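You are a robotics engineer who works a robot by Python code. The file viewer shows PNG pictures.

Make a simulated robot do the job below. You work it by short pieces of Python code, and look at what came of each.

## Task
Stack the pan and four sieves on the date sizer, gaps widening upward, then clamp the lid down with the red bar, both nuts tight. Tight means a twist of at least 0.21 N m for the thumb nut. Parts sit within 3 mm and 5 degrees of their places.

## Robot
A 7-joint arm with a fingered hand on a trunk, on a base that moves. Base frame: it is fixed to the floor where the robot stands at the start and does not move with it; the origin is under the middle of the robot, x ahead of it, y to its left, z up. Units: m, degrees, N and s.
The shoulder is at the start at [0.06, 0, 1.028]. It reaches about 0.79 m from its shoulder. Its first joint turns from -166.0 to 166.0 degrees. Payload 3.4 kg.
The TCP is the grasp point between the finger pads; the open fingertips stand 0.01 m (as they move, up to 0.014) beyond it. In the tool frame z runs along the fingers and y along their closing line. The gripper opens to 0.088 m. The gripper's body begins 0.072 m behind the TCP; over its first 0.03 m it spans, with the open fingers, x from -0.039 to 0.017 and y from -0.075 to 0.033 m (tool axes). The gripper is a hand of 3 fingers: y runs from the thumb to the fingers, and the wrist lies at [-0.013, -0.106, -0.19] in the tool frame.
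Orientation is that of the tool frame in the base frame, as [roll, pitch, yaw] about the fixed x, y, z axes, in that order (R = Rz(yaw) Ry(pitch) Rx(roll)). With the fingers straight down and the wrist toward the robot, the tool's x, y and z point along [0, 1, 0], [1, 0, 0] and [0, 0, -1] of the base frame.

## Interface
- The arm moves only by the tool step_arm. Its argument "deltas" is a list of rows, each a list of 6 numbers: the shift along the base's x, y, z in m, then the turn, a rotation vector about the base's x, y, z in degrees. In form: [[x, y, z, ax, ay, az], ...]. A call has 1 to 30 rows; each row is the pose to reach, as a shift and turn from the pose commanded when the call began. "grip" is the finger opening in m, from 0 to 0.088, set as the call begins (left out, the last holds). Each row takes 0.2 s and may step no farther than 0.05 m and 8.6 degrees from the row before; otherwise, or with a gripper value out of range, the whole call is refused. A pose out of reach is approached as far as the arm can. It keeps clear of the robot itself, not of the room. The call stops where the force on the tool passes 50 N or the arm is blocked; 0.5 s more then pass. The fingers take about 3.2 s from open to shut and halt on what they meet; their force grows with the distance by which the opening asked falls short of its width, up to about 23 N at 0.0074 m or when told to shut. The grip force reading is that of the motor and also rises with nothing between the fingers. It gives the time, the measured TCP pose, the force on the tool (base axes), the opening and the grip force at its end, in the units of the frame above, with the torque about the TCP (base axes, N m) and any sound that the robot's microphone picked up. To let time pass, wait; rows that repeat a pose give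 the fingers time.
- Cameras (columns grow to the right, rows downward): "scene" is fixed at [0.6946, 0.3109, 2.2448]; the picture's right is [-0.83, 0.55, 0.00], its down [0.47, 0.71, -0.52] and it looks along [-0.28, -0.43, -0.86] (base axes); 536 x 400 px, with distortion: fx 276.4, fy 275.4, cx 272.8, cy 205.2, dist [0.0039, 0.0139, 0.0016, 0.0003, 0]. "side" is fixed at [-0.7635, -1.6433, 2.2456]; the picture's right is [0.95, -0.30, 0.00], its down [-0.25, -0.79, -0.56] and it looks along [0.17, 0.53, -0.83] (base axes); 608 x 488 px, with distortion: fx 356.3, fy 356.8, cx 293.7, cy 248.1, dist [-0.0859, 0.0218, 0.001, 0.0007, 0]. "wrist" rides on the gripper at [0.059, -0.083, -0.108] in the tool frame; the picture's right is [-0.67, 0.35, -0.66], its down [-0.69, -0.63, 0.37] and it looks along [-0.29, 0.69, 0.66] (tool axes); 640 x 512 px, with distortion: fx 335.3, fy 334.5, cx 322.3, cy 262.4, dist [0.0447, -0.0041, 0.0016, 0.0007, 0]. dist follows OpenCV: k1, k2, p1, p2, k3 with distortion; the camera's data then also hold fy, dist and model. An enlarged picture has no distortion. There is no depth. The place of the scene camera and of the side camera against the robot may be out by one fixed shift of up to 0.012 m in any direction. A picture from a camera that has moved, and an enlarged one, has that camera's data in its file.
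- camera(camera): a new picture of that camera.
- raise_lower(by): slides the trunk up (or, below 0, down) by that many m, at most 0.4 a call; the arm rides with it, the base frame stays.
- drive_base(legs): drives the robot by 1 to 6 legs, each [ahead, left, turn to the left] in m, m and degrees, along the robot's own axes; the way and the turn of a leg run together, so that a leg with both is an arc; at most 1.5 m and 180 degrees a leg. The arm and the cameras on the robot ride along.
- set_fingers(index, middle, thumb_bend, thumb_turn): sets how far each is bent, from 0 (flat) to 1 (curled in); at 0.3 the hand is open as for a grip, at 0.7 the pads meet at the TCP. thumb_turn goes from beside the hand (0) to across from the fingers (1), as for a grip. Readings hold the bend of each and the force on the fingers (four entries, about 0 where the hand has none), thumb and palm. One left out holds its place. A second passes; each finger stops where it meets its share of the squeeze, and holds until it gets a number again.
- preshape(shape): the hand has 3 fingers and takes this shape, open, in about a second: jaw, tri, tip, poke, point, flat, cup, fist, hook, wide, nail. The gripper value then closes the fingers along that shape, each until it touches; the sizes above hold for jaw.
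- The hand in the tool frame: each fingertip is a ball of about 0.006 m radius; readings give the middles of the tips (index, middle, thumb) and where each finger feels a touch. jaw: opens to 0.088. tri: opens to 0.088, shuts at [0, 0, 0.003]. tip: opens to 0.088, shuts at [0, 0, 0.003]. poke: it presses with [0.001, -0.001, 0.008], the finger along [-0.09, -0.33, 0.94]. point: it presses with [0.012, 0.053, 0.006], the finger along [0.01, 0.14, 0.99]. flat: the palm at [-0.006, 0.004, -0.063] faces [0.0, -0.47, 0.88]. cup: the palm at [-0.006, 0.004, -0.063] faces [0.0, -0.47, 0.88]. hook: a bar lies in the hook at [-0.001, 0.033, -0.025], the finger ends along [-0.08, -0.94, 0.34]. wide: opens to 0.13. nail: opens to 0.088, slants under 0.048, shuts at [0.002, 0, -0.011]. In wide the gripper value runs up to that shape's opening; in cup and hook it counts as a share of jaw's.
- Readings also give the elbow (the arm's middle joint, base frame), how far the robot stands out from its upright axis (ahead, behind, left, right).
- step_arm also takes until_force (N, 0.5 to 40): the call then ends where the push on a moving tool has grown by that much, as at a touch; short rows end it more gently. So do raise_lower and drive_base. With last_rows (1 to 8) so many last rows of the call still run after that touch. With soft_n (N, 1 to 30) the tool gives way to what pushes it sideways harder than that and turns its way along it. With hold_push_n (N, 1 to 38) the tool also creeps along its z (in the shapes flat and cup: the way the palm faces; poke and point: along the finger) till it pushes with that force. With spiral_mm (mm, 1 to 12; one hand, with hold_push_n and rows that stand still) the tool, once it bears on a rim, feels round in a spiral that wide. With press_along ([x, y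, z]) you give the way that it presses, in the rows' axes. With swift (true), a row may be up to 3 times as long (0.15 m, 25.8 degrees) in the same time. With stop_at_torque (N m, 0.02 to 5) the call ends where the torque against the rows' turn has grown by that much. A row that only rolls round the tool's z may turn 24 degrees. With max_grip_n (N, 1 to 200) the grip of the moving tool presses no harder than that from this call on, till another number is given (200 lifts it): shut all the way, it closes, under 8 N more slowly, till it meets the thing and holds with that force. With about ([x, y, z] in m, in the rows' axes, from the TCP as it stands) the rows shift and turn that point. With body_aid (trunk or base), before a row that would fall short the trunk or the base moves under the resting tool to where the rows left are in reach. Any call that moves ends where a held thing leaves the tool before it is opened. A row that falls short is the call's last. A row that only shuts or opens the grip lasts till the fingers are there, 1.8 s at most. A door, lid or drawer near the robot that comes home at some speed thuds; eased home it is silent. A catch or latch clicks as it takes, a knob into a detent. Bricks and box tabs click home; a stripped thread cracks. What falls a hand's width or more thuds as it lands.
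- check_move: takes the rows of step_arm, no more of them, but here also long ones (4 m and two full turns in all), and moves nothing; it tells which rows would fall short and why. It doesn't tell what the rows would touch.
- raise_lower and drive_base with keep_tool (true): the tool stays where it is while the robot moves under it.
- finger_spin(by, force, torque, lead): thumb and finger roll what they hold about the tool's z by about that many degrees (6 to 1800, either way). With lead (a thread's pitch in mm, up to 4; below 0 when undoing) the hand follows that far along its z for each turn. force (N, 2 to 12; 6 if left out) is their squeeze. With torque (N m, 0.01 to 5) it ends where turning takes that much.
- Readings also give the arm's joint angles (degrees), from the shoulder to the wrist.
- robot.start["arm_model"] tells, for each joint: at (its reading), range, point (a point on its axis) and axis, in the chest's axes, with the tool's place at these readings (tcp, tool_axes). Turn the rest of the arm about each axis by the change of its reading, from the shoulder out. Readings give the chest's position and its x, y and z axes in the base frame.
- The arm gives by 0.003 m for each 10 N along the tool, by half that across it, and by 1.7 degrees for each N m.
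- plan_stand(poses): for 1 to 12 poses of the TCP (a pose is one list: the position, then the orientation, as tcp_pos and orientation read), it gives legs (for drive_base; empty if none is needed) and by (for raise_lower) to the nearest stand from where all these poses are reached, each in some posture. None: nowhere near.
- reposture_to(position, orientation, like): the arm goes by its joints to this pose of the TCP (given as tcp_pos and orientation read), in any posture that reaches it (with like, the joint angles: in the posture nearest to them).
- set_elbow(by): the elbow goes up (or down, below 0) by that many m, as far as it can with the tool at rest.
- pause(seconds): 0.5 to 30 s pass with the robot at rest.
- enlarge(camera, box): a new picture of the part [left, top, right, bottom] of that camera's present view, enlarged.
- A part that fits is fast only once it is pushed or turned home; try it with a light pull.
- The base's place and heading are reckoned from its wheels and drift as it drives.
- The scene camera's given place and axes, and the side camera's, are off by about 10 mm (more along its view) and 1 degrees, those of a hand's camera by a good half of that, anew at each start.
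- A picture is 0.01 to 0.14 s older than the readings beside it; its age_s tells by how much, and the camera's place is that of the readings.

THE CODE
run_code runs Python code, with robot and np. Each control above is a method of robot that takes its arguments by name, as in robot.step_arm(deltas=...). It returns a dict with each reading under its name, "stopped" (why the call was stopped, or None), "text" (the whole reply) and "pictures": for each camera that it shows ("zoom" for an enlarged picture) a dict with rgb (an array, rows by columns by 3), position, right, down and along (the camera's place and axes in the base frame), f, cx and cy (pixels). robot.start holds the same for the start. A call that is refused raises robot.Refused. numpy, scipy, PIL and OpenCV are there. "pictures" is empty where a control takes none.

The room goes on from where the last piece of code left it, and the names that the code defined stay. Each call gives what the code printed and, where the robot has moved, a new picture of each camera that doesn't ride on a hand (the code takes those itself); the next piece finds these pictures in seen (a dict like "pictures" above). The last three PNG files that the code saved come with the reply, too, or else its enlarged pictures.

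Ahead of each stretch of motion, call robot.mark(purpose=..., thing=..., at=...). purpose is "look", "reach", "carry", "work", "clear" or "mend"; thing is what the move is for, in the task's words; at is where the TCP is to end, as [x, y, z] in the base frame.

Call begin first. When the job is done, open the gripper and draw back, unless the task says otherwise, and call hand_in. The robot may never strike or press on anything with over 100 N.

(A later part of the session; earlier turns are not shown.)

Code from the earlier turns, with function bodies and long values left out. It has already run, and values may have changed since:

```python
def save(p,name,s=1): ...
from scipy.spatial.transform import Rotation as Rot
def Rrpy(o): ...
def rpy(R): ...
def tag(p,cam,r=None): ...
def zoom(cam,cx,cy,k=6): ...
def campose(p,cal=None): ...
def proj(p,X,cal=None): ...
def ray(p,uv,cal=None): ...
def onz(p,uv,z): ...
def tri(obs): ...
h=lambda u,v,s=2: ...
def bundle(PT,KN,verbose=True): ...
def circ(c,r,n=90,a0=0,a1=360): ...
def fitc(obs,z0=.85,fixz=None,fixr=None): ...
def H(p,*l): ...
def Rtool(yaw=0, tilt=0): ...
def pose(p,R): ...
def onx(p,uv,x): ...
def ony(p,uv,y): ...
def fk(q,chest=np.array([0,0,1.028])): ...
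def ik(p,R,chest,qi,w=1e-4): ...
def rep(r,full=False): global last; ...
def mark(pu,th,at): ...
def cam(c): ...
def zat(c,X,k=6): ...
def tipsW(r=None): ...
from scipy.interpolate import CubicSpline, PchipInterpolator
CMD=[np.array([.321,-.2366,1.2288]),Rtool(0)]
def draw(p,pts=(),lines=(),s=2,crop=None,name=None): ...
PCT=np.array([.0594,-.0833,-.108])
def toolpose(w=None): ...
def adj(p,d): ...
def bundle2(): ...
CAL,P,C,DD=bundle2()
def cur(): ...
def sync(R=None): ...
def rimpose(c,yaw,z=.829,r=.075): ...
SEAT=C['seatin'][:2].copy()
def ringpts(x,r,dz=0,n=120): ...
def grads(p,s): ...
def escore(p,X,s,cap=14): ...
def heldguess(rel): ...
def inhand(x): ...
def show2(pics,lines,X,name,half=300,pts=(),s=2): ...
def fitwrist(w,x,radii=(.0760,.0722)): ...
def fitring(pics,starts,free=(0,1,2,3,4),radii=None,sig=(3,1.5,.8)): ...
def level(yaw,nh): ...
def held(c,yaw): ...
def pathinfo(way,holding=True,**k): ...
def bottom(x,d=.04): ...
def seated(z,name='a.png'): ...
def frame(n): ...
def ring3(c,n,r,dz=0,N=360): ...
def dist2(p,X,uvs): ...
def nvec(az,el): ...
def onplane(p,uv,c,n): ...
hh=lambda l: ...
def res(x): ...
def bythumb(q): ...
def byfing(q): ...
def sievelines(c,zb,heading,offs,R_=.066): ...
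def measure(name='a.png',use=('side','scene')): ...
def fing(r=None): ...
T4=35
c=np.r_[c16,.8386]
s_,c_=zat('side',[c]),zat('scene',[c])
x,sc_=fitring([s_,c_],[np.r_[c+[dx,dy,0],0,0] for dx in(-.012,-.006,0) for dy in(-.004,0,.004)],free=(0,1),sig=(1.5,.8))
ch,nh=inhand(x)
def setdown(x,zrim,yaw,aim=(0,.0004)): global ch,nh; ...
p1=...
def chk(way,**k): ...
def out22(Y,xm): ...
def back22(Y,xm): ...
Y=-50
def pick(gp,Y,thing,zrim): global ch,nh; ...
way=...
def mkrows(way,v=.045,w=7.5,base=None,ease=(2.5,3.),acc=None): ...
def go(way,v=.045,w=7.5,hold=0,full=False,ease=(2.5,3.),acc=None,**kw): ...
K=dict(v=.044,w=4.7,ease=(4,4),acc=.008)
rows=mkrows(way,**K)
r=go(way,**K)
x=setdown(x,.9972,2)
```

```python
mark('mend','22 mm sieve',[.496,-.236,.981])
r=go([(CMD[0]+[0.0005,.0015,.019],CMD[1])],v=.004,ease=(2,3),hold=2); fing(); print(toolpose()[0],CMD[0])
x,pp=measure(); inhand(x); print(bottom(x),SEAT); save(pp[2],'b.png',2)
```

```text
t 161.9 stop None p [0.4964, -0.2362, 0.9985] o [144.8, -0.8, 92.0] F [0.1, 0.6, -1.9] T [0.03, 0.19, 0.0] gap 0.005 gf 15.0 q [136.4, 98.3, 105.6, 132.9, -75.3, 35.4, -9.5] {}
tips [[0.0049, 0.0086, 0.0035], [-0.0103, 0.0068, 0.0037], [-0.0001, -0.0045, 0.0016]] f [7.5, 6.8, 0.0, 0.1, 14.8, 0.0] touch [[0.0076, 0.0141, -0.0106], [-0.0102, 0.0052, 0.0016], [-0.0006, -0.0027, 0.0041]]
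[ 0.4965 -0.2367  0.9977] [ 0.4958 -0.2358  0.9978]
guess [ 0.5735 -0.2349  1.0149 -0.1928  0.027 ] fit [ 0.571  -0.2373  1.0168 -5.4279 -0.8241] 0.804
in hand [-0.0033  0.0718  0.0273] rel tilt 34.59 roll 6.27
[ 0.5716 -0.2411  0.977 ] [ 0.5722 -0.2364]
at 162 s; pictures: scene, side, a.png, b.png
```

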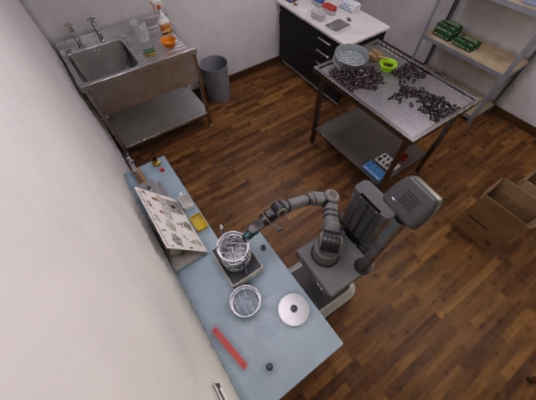

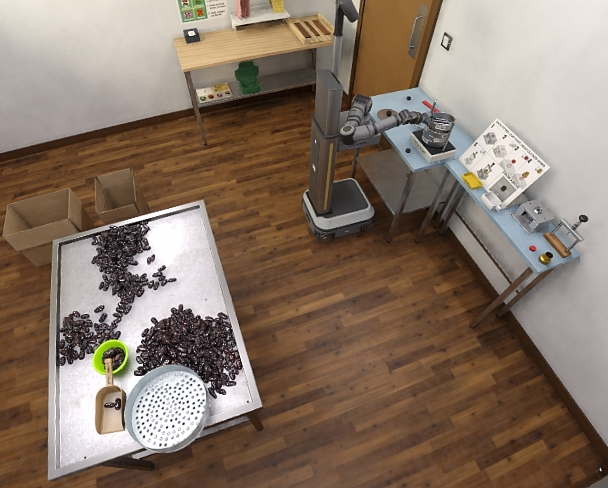

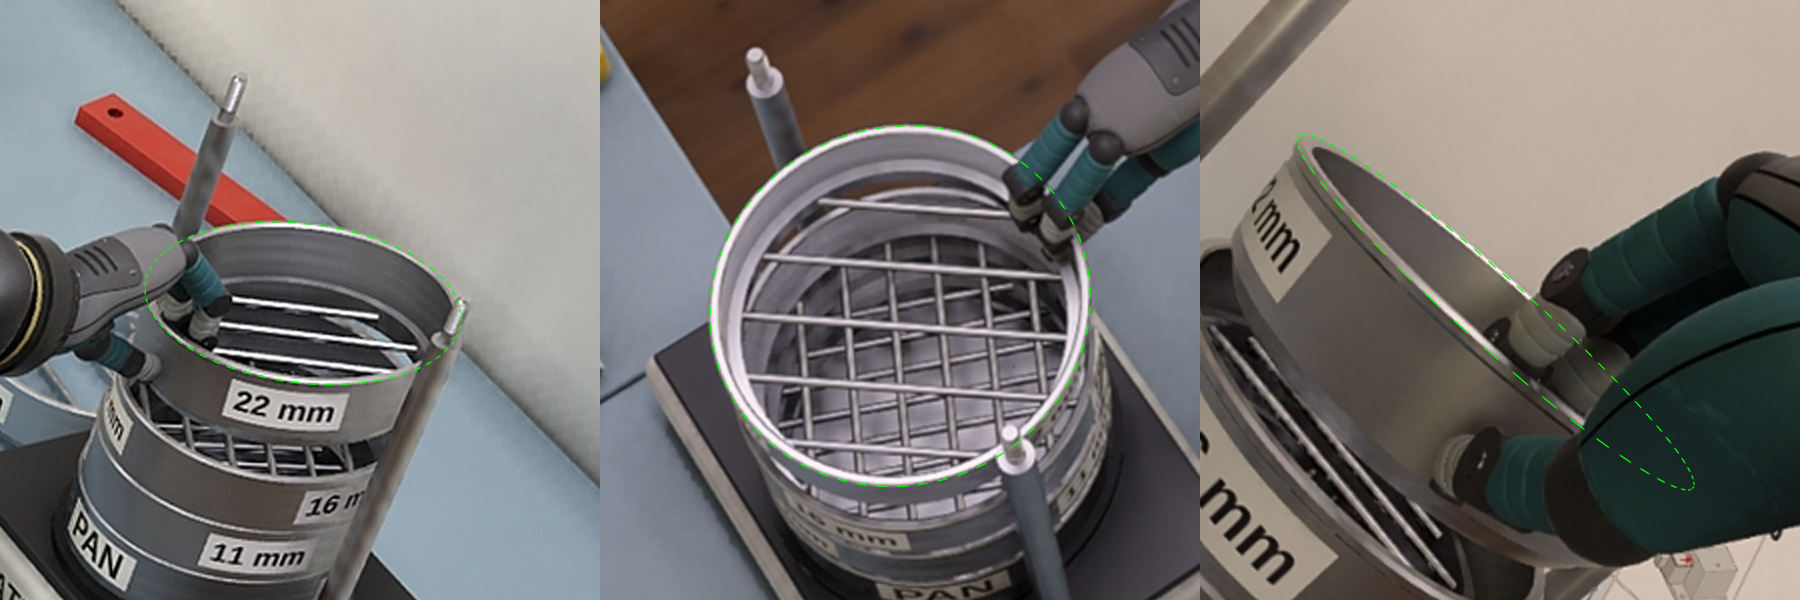

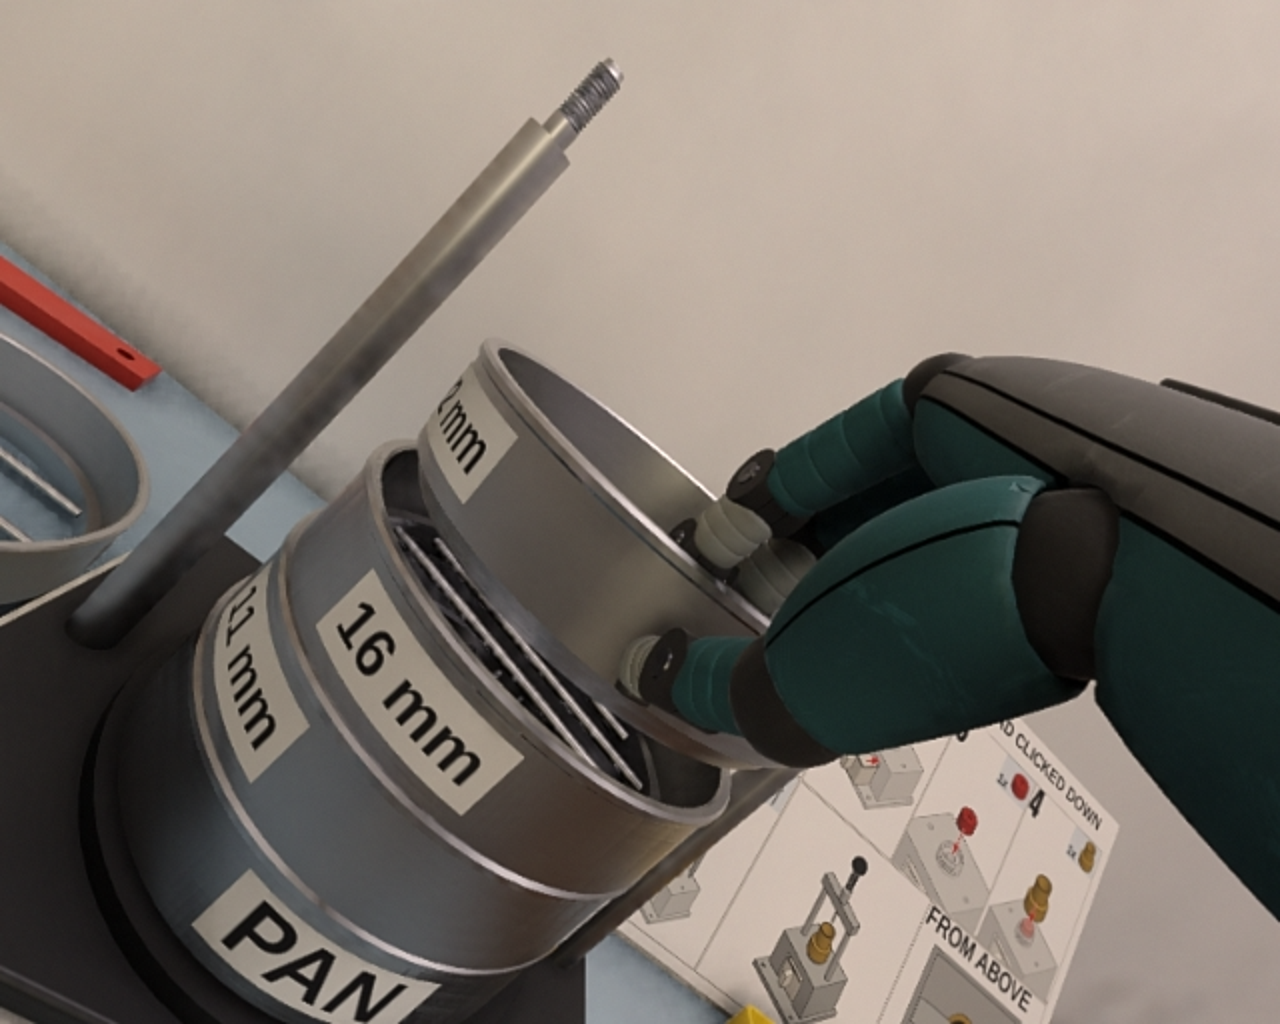

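```python
c2,n2=inhand(x); ch=c2; nh=(n2*4+nh)/np.linalg.norm(n2*4+nh)
r=go([held([*SEAT,1.009],2)],v=.003,w=1,ease=(2,3),hold=1); fing(); print(toolpose()[0],CMD[0])
x,pp=measure(); inhand(x); print(bottom(x),SEAT)
```

```text
in hand [-0.0033  0.0718  0.0273] rel tilt 34.59 roll 6.27
t 163.5 stop None p [0.4981, -0.2345, 0.9922] o [145.0, -4.9, 92.1] F [0.1, 0.6, -1.6] T [0.06, 0.18, -0.01] gap 0.0048 gf 14.5 q [135.9, 99.0, 104.3, 131.9, -73.7, 35.6, -8.5] {}
tips [[0.0049, 0.0086, 0.0035], [-0.0103, 0.0068, 0.0037], [-0.0001, -0.0045, 0.0016]] f [8.1, 6.4, 0.0, 0.1, 14.8, 0.0] touch [[0.007, 0.0135, -0.0118], [-0.0103, 0.0039, 0.0008], [-0.001, -0.0015, 0.0041]]
[ 0.4982 -0.2359  0.9922] [ 0.4975 -0.234   0.9909]
guess [ 0.5728 -0.238   1.0108 -0.3039 -0.3346] fit [ 0.5731 -0.2384  1.0099 -1.6352 -0.979 ] 0.808
in hand [-0.0038  0.0716  0.0281] rel tilt 34.12 roll 6.57
[ 0.5738 -0.2395  0.97  ] [ 0.5722 -0.2364]
at 164 s; pictures: scene, side, a.png
```

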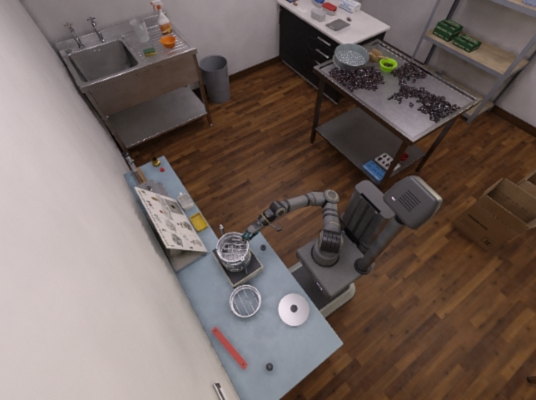

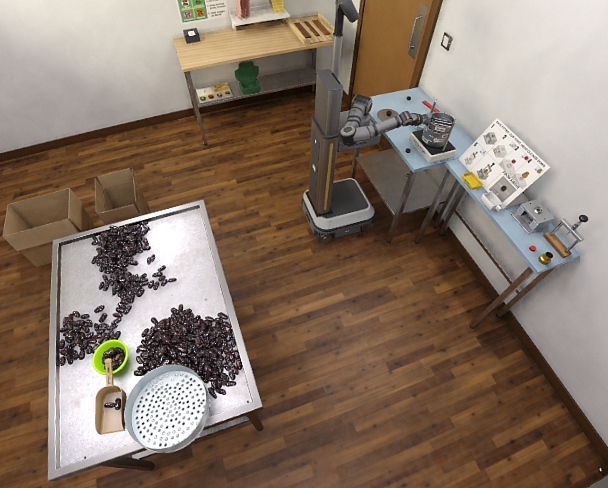

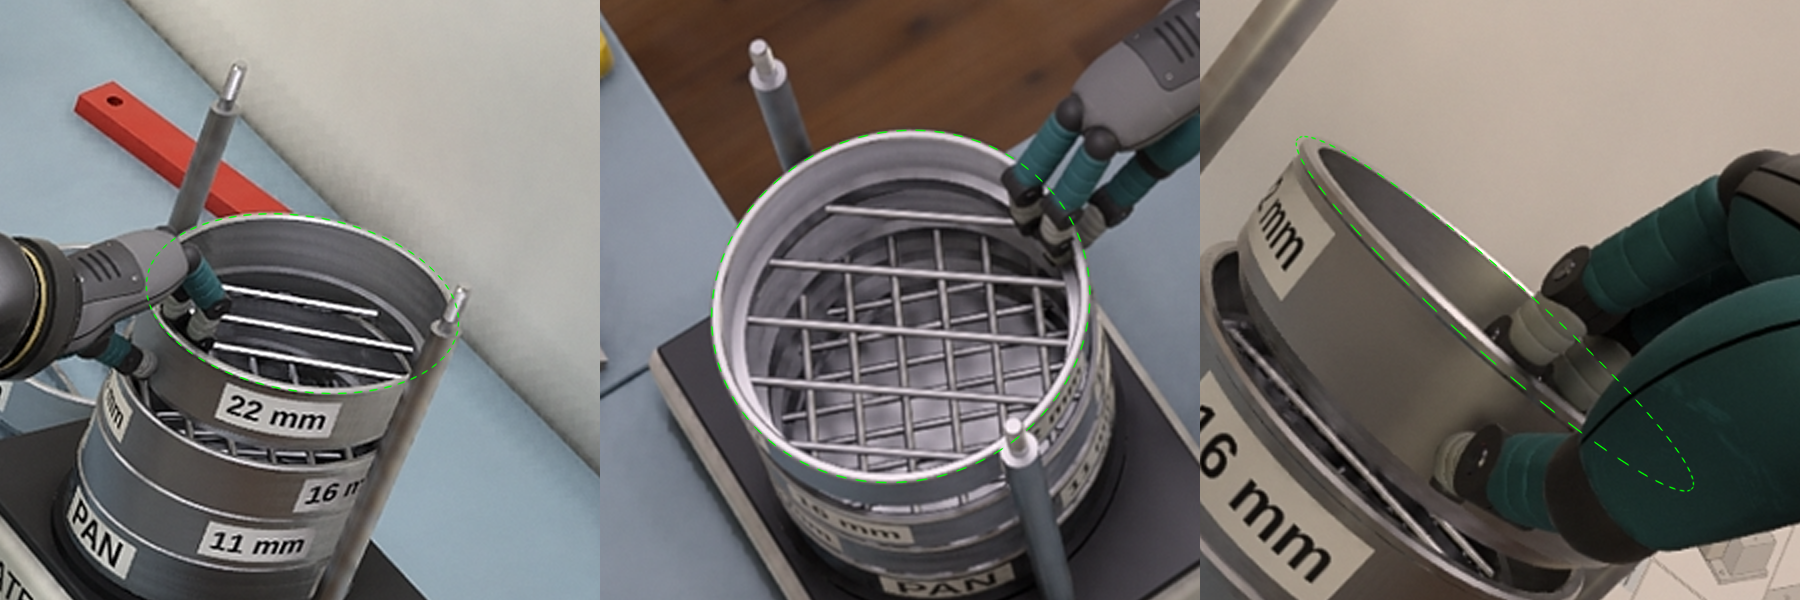

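```python
def setdown(x,zrim,aim=(0,0),k=.8):
    b=bottom(x); t,_=toolpose(); dR=Rot.from_rotvec([-k*x[3],-k*x[4],0],degrees=True).as_matrix()
    d=np.r_[SEAT+aim-b[:2],0]+dR@(t-b)-(t-b); R=dR@CMD[1]; dz=zrim-x[2]
    way=[(CMD[0]+d+[0,0,min(dz+.0105,0)],R),(CMD[0]+d+[0,0,dz-.0012],R)]
    r=go(way,v=.003,w=1,ease=(1.5,2),until_force=7); fing(); print(toolpose()[0],CMD[0])
    return seated(zrim)
x=setdown(x,.9972)
```

```text
t 165.2 stop None p [0.496, -0.231, 0.9792] o [145.9, -6.1, 91.9] F [0.1, 0.1, -0.2] T [-0.02, 0.17, 0.0] gap 0.0043 gf 14.9 q [136.6, 99.2, 102.3, 132.5, -74.0, 35.2, -8.4] {}
tips [[0.0053, 0.0098, 0.0034], [-0.0103, 0.0068, 0.0037], [0.0009, -0.0047, 0.0023]] f [8.5, 6.6, 0.0, 0.0, 15.7, 0.0] touch [[0.0063, 0.0158, -0.0111], [-0.0099, 0.0039, 0.0011], [-0.0002, -0.0024, 0.0035]]
[ 0.4968 -0.2316  0.9794] [ 0.4962 -0.2314  0.9781]
rim [ 0.5721 -0.2381  0.9976 -0.1066 -0.5896] 0.806 off [-0.0002 -0.0018]
at 165 s; pictures: scene, side, a.png
```

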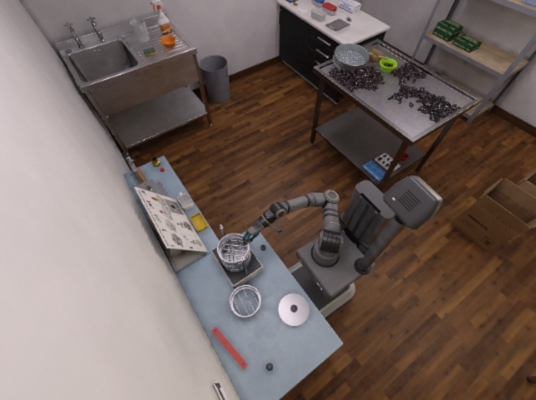

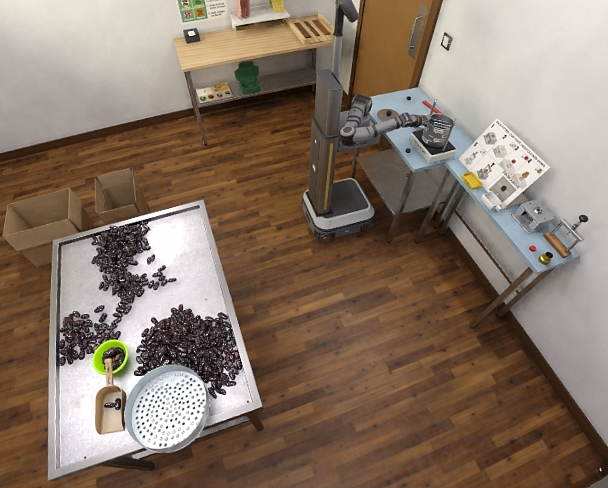

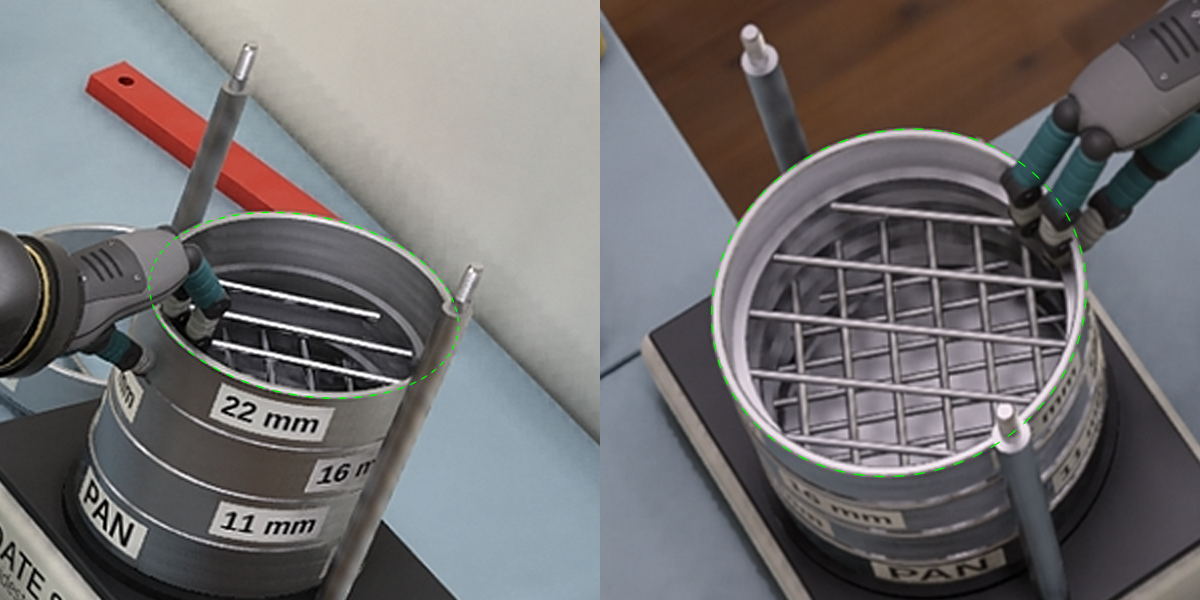

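```python
Rz=lambda a:Rot.from_euler('z',a,degrees=True).as_matrix()
R=Rz(1.)@CMD[1]
r=go([(CMD[0]+[0,.0008,.0018],R)],hold=1); x=seated(.9972)
assert abs(x[2]-.9975)<.0025 and np.abs(x[3:]).max()<1.6 and np.linalg.norm(x[:2]-SEAT)<.002
p1=CMD[0].copy(); mark('clear','22 mm sieve',p1+[0,0,.06])
go([(p1,CMD[1])],grip=.026); x22=seated(.9972)
c=C['s29'][:3]; s_,c_=zat('side',[c]),zat('scene',[c]); x29,sc_=fitring([c_],[np.r_[c,0,0]],free=(0,1),sig=(1.5,.8)); print(x29,sc_); c29=x29[:2]
def out29(Y):
    gp=rimpose(c29,Y,.8228,.075)
    return [(p1+[.002,0,.06],Rtool(0,35)),([.51,-.215,1.125],Rtool(Y*.15,31)),([.565,-.12,1.16],Rtool(Y*.5,28)),([.605,-.01,1.09],Rtool(Y*.85,30)),(gp+[0,-.003,.12],Rtool(Y,T4)),(gp+[0,0,.03],Rtool(Y,T4)),(gp,Rtool(Y,T4))]
def back29(Y):
    return [held([c29[0],c29[1],1.06],Y*.95),held([.63,-.07,1.155],Y*.7),held([.60,-.16,1.175],Y*.35),held([SEAT[0]+.003,SEAT[1]+.002,1.14],Y*.08),held([*SEAT,1.09],0),held([*SEAT,1.045],0)]
ch=np.array([0,.0684,.0301]); nh=Rtool(0,36).T@[0,0,1.]
for Y in (-55,-65,-75,-85):
    way=out29(Y); p,R=way[-1]
    print(Y,'tcp',p,'wrist',p+R@[-.013,-.106,-.19],'flange low',p+R@[-.013,-.077,-.084],'cam',p+R@PCT); chk(way) and chk(way+back29(Y))
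```

```text
t 165.9 stop None p [0.4976, -0.2312, 0.9793] o [146.1, -6.5, 92.8] F [0.6, -0.1, -2.8] T [0.01, 0.2, -0.03] gap 0.0046 gf 15.6 q [136.1, 99.7, 102.7, 131.8, -72.7, 36.3, -9.7] {}
rim [ 0.5722 -0.2368  0.9975  0.0169 -0.6038] 0.81 off [ 0.     -0.0004]
t 167.3 stop None p [0.4982, -0.231, 0.9807] o [145.8, -6.5, 92.8] F [-0.1, 0.4, -0.1] T [0.0, 0.05, 0.02] gap 0.0274 gf 0.0 q [136.0, 99.9, 102.6, 131.9, -72.7, 36.1, -9.8] {}
rim [ 0.5723 -0.2365  0.997  -0.1118 -0.2115] 0.81 off [ 0.0001 -0.0002]
[ 0.6398 -0.0292  0.8386  0.      0.    ] 0.974
-55 tcp [0.5976 0.0328 0.8228] wrist [0.4747 0.1857 0.9176] flange low [0.5232 0.1165 0.8474] cam [0.5716 0.1735 0.8635]
18 rows: every row is in reach
30 rows: every row is in reach
-65 tcp [0.609  0.0392 0.8228] wrist [0.5145 0.2111 0.9176] flange low [0.5502 0.1345 0.8474] cam [0.6079 0.1823 0.8635]
18 rows: every row is in reach
30 rows: every row is in reach
-75 tcp [0.6214 0.0435 0.8228] wrist [0.5581 0.2293 0.9176] flange low [0.58   0.1476 0.8474] cam [0.6451 0.1846 0.8635]
19 rows: every row is in reach
30 rows: every row is in reach
-85 tcp [0.6343 0.0456 0.8228] wrist [0.6043 0.2395 0.9176] flange low [0.6116 0.1553 0.8474] cam [0.6821 0.1804 0.8635]
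20 rows: every row is in reach
30 rows: every row is in reach
at 167 s; pictures: scene, side, a.png
```

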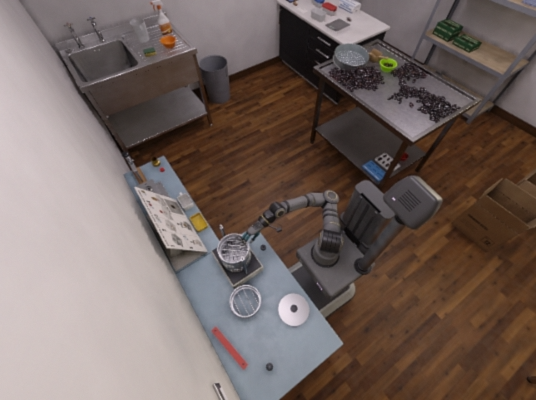

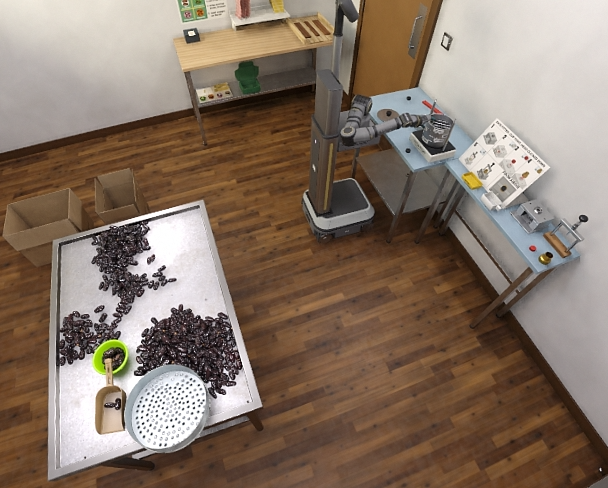

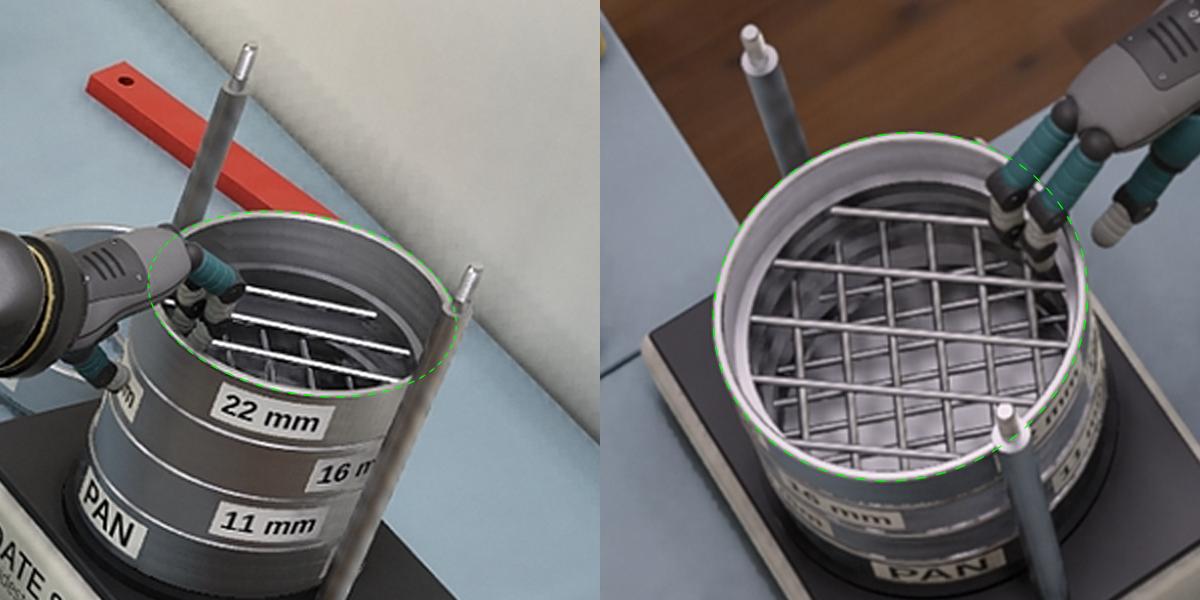

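```python
Y=-55; way=out29(Y); gp=way[-1][0]
sync(CMD[1]); pathinfo(way,holding=False)
mark('reach','29 mm sieve',gp)
r=go(way[:-1],grip=.022); t,_=toolpose(); print(t,CMD[0],r['elbow']); fing()
x22=seated(.997,'c.png')
draw(cam('wrist'),[],[circ([*c29,.8386],.076)],name='a.png');
```

```text
tcp | load-post, hand-post, wrist-shoulder
[[ 0.497 -0.231  0.98   9.     0.079  0.299]
 [ 0.497 -0.231  0.997  9.     0.079  0.296]
 [ 0.498 -0.231  1.031  9.     0.078  0.294]
 [ 0.501 -0.228  1.073  9.     0.075  0.303]
 [ 0.507 -0.22   1.114  9.     0.07   0.319]
 [ 0.521 -0.198  1.14   9.     0.059  0.324]
 [ 0.542 -0.163  1.153  9.     0.044  0.328]
 [ 0.562 -0.127  1.16   9.     0.044  0.337]
 [ 0.579 -0.089  1.153  9.     0.052  0.344]
 [ 0.593 -0.054  1.134  9.     0.067  0.351]
 [ 0.603 -0.023  1.107  9.     0.087  0.36 ]
 [ 0.605 -0.001  1.072  9.     0.107  0.36 ]
 [ 0.602  0.014  1.032  9.     0.12   0.356]
 [ 0.599  0.024  0.991  9.     0.129  0.354]
 [ 0.598  0.029  0.949  9.     0.134  0.353]
 [ 0.598  0.032  0.907  9.     0.137  0.355]
 [ 0.598  0.033  0.865  9.     0.138  0.361]
 [ 0.598  0.033  0.837  9.     0.139  0.368]
 [ 0.598  0.033  0.823  9.     0.142  0.372]]
min [9.     0.0414 0.294 ]
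18 rows: every row is in reach
t 171.9 stop None p [0.5967, 0.0331, 0.8525] o [145.0, 0.2, 34.8] F [-0.4, 0.5, 0.0] T [-0.03, -0.01, -0.03] gap 0.0219 gf 0.1 q [102.1, -55.5, 128.3, 115.6, -49.8, 42.7, 137.6] {}
[0.598  0.0321 0.8528] [0.5976 0.0328 0.8528] [0.2464, 0.2161, 1.1599]
tips [[0.0053, 0.0171, 0.0031], [-0.0082, 0.0163, 0.0029], [-0.0002, -0.0178, 0.0035]] f [0.0, 0.0, 0.0, 0.0, 0.0, 0.0] touch None
rim [ 0.5724 -0.2364  0.9973 -0.0011  0.2835] 0.887 off [ 0.0002 -0.0001]
at 172 s; pictures: scene, side, c.png, a.png
```

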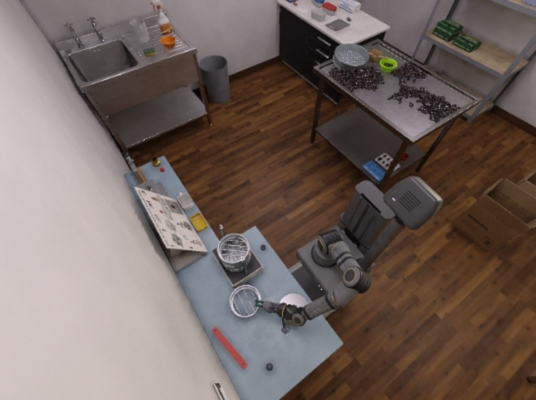

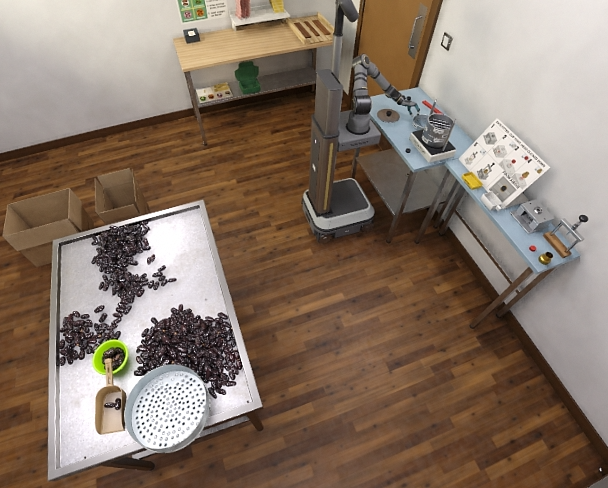

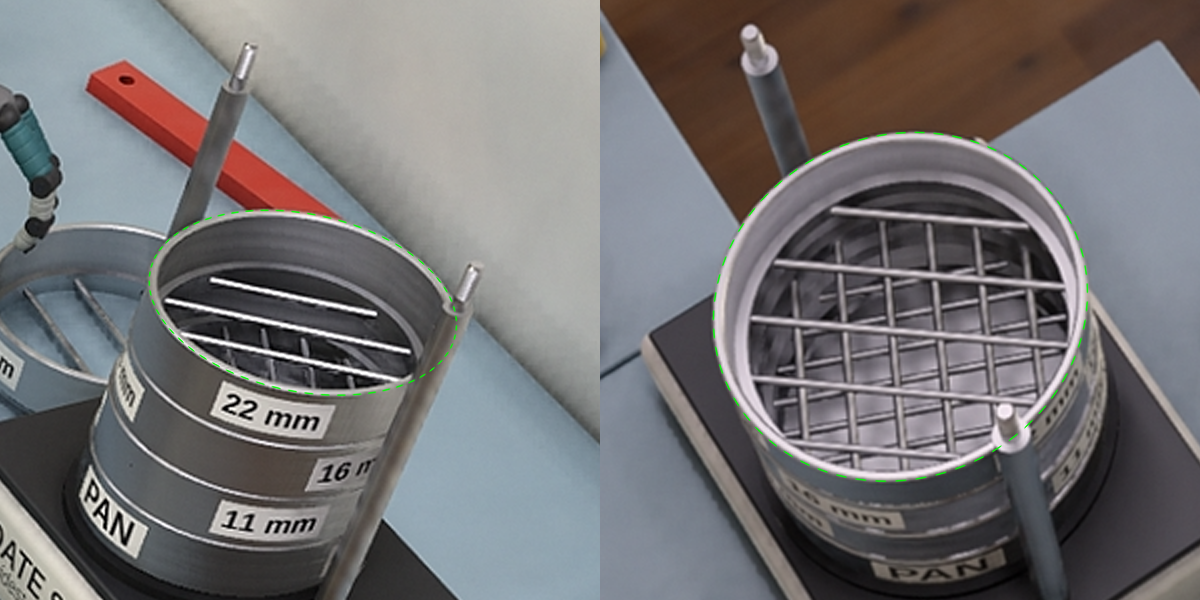

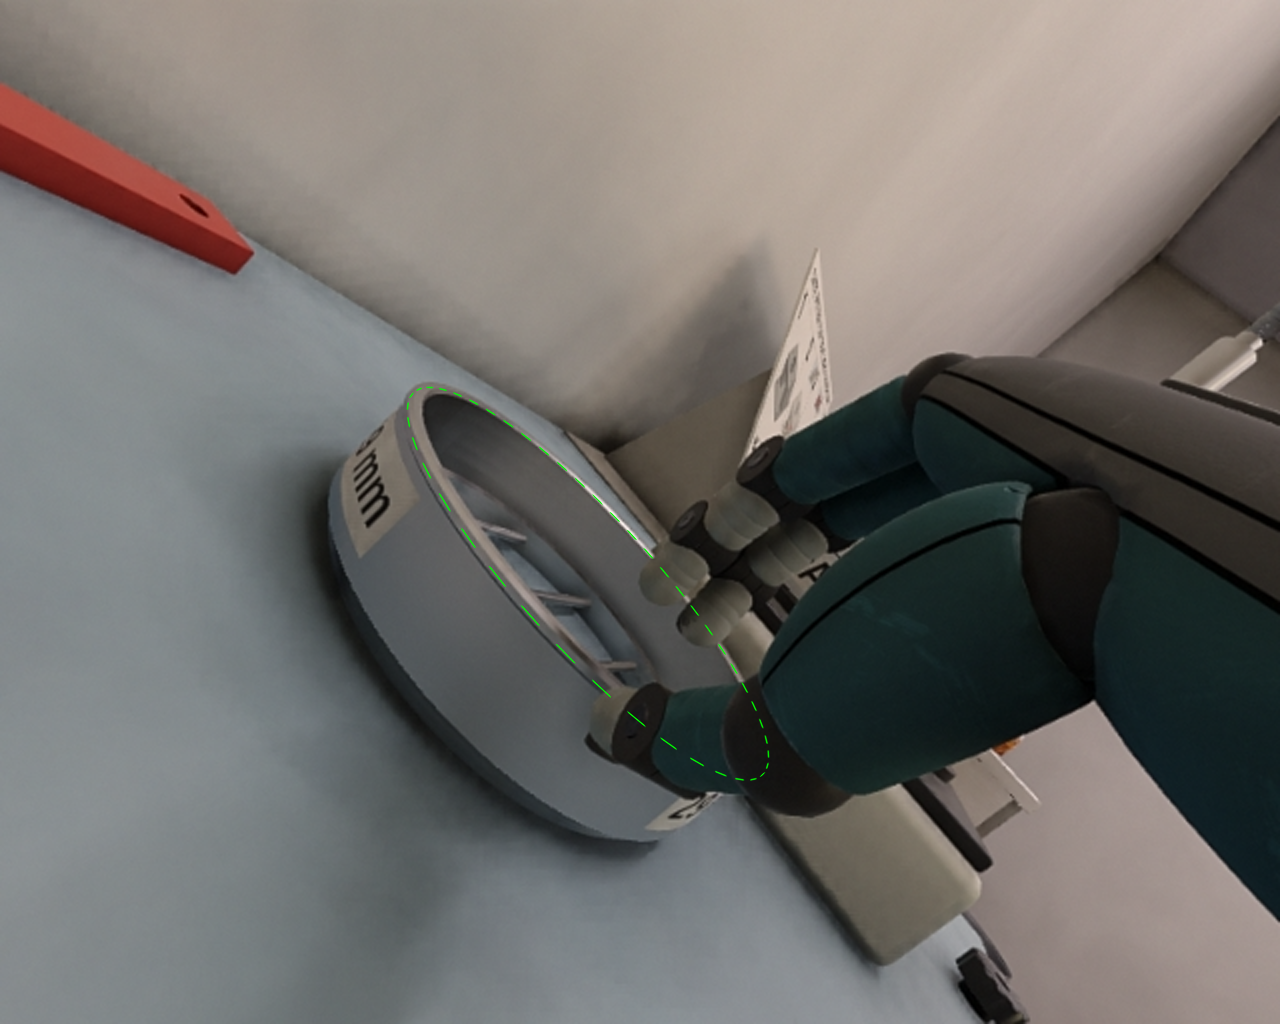

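```python
print(CMD[0], rpy(CMD[1]), gp, Y)
```

```text
[0.5976 0.0328 0.8528] [145.   0.  35.] [0.5976 0.0328 0.8228] -55
at 172 s; pictures: none, as the robot has not moved
```

```python
mark('reach','29 mm sieve',gp)
x,pp=pick(gp,Y,'29 mm sieve',1.0293)
way=back29(Y); print(pathinfo(way,holding=True)); print(chk(way), len(mkrows(way,.044,4.7,ease=(4,4),acc=.008)))
```

```text
t 173.0 stop None p [0.5969, 0.033, 0.8241] o [145.0, 0.2, 34.9] F [0.2, 0.6, 0.2] T [-0.01, -0.02, 0.03] gap 0.0143 gf 0.0 q [101.7, -62.8, 128.9, 113.8, -44.9, 39.7, 138.7] {}
tips [[0.0051, 0.0137, 0.0047], [-0.0097, 0.0132, 0.0033], [0.0002, -0.0135, 0.0017]] f [0.0, 0.0, 0.0, 0.0, 0.0, 0.0] touch None
[0.5968 0.0326 0.8224] [0.5976 0.0328 0.8228]
t 174.4 stop None p [0.5966, 0.033, 0.8242] o [145.2, 0.2, 34.9] F [-0.5, 0.3, -0.1] T [0.2, 0.05, 0.02] gap 0.0039 gf 14.8 q [101.8, -62.6, 129.0, 113.9, -44.9, 39.6, 138.5] {}
tips [[0.0053, 0.0063, 0.0035], [-0.0098, 0.007, 0.0025], [-0.0004, -0.0072, 0.0016]] f [9.1, 4.5, 0.0, 0.1, 12.9, 0.1] touch [[0.0067, 0.0107, -0.0132], [-0.0096, 0.004, 0.0013], [-0.0005, -0.0039, 0.0038]]
t 176.3 stop None p [0.5997, 0.034, 0.8836] o [145.0, 0.1, 34.8] F [0.1, -0.5, -2.2] T [0.14, 0.13, 0.0] gap 0.0034 gf 15.7 q [98.5, -52.7, 123.0, 116.5, -47.3, 42.6, 131.7] {}
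tips [[0.0062, 0.0063, 0.0029], [-0.0088, 0.0071, 0.0026], [-0.0004, -0.0072, 0.0016]] f [9.0, 5.3, 0.0, 0.1, 14.1, 0.0] touch [[0.0066, 0.0114, -0.0128], [-0.0101, 0.0042, 0.0009], [0.0009, -0.0043, 0.0038]]
guess [ 0.6411 -0.0255  0.8978  0.9031  0.5866] fit [ 0.6455 -0.0228  0.9019 -3.1162 -0.243 ] 0.751
in hand [0.0052 0.071  0.0269] rel tilt 32.23 roll 1.63
tcp | load-post, hand-post, wrist-shoulder
[[ 0.601  0.033  0.883  0.055  0.138  0.36 ]
 [ 0.6    0.033  0.9    0.055  0.138  0.358]
 [ 0.599  0.032  0.934  0.054  0.138  0.354]
 [ 0.597  0.031  0.976  0.053  0.136  0.351]
 [ 0.593  0.029  1.019  0.05   0.133  0.352]
 [ 0.589  0.024  1.061  0.046  0.128  0.355]
 [ 0.582  0.008  1.099  0.035  0.113  0.348]
 [ 0.573 -0.017  1.132  0.033  0.097  0.336]
 [ 0.56  -0.051  1.148  0.043  0.075  0.317]
 [ 0.545 -0.09   1.156  0.051  0.056  0.304]
 [ 0.531 -0.13   1.16   0.055  0.051  0.304]
 [ 0.519 -0.171  1.156  0.051  0.059  0.313]
 [ 0.508 -0.21   1.143  0.039  0.075  0.328]
 [ 0.5   -0.237  1.114  0.016  0.087  0.338]
 [ 0.498 -0.241  1.072  0.014  0.084  0.327]
 [ 0.498 -0.241  1.044  0.014  0.084  0.315]
 [ 0.498 -0.241  1.03   0.014  0.084  0.31 ]]
min [0.0132 0.0507 0.3021]
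16 rows: every row is in reach
None
16 rows: every row is in reach
True 23
at 176 s; pictures: scene, side, a.png
```

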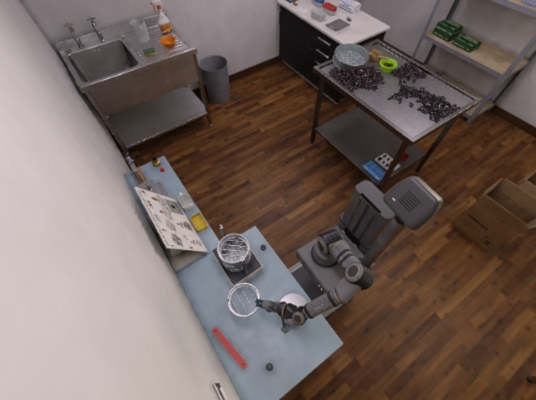

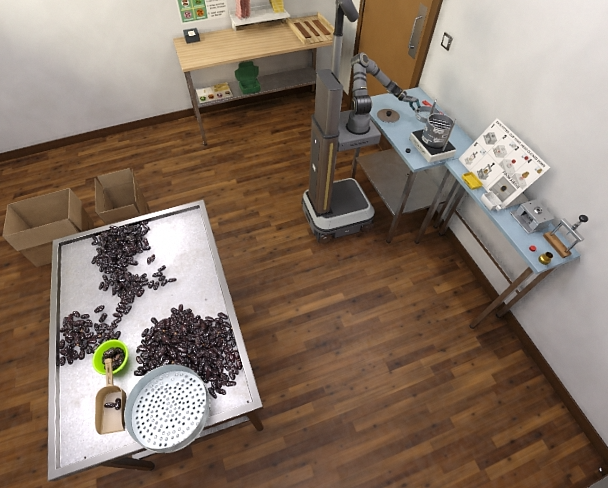

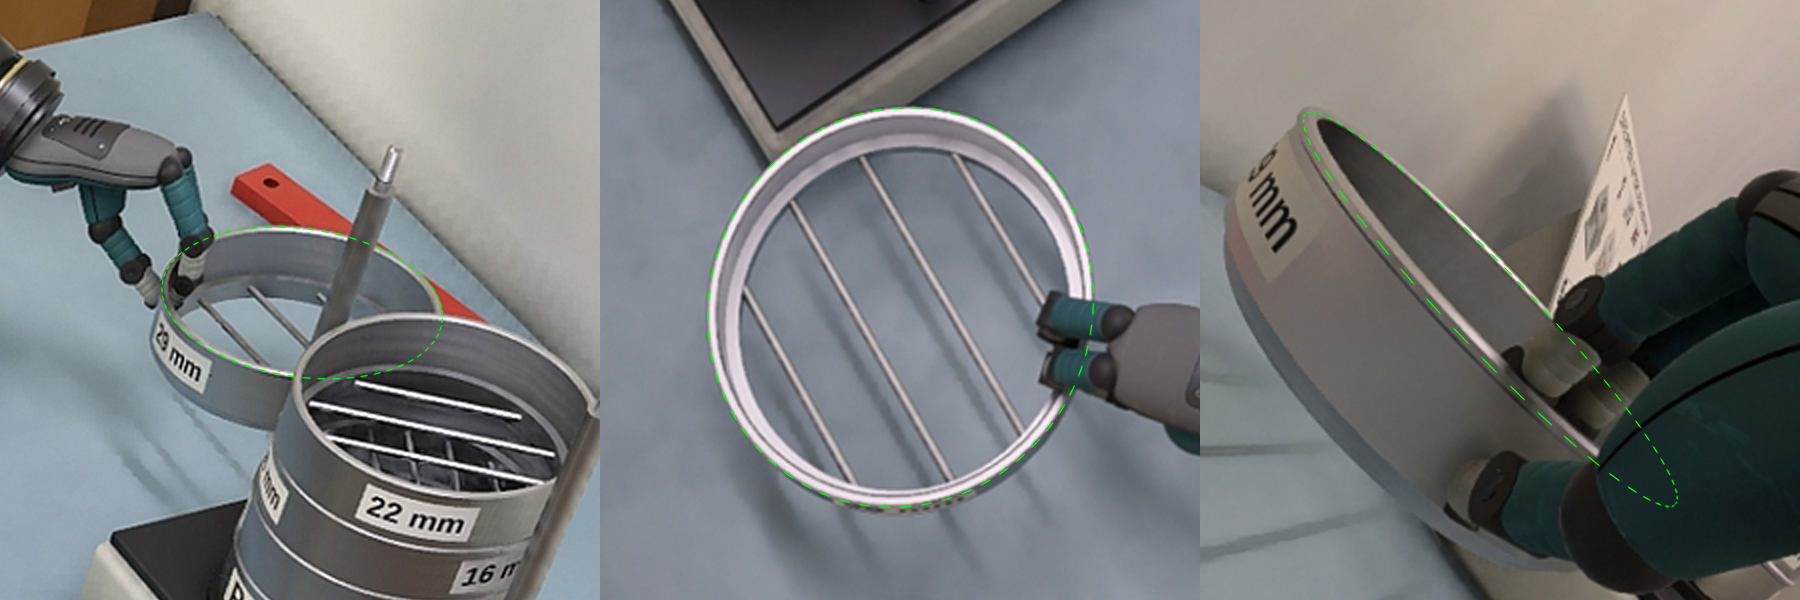

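```python
r=go(way,v=.044,w=4.7,ease=(4,4),acc=.008); fing()
x,pp=measure(); print(inhand(x), bottom(x)[:2]-SEAT)
```

```text
t 182.6 stop None p [0.4969, -0.2397, 1.0309] o [147.7, -1.3, 90.0] F [-0.2, -0.5, -1.1] T [0.0, 0.18, 0.01] gap 0.0034 gf 14.6 q [129.9, 101.4, 115.2, 130.1, -81.2, 47.3, 0.2] {}
tips [[0.0062, 0.0063, 0.0029], [-0.0087, 0.0056, 0.0034], [-0.0004, -0.0072, 0.0016]] f [9.1, 5.6, 0.1, 0.1, 14.4, 0.0] touch [[0.0088, 0.0114, -0.0133], [-0.0102, 0.0035, 0.0011], [0.0005, -0.0049, 0.0041]]
guess [ 0.5704 -0.2353  1.0454 -0.3737 -0.1856] fit [ 0.5701 -0.2402  1.0482 -1.1303 -1.444 ] 0.8
in hand [0.0003 0.0724 0.0242] rel tilt 30.97 roll 2.38
(array([0.0003, 0.0724, 0.0242]), array([ 0.0416,  0.5142, -0.8567])) [-0.0011 -0.0046]
at 183 s; pictures: scene, side, a.png
```

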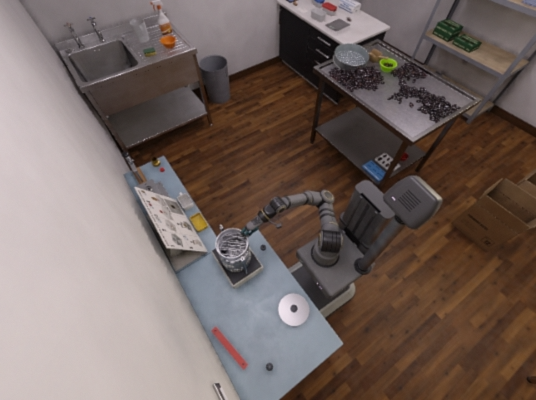

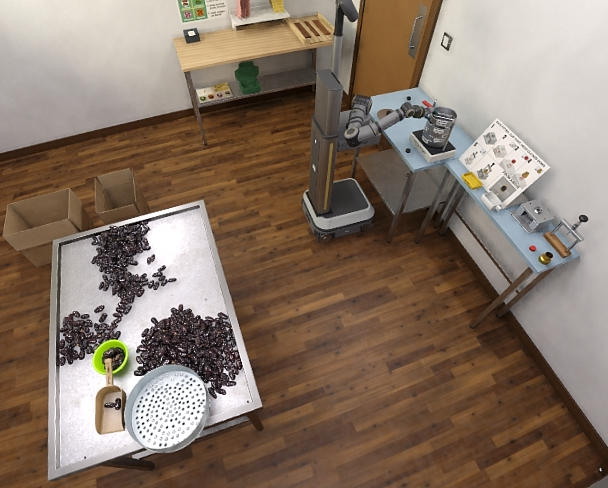

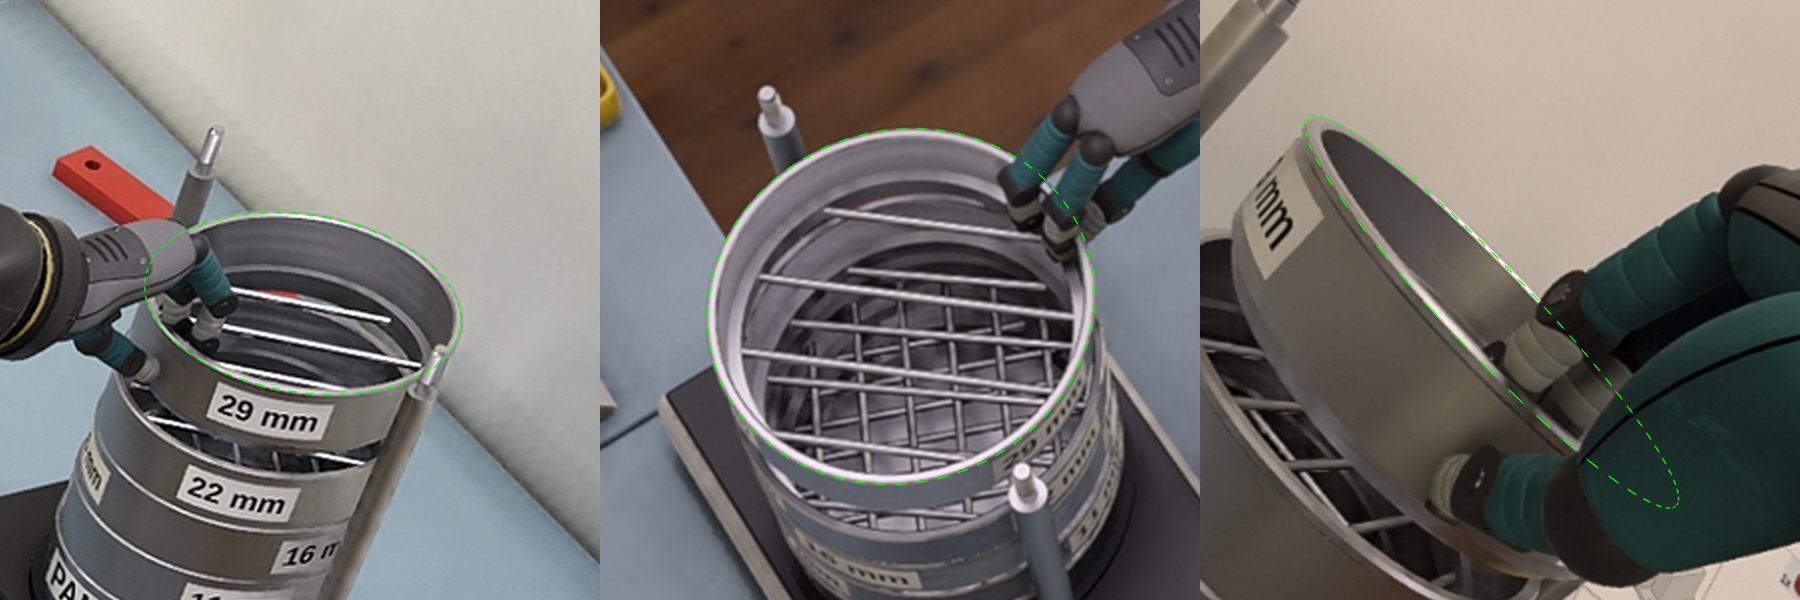

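```python
x,pp=measure(); print(inhand(x), bottom(x)[:2]-SEAT); print(toolpose()[0],CMD[0])
```

```text
guess [ 0.5704 -0.2353  1.0454 -0.3737 -0.1856] fit [ 0.5701 -0.2402  1.0482 -1.1508 -1.4581] 0.8
in hand [0.0003 0.0724 0.0242] rel tilt 30.96 roll 2.4
(array([0.0003, 0.0724, 0.0242]), array([ 0.0419,  0.514 , -0.8568])) [-0.0011 -0.0047]
[ 0.496  -0.2401  1.0299] [ 0.4978 -0.2411  1.0297]
at 183 s; pictures: a.png
```

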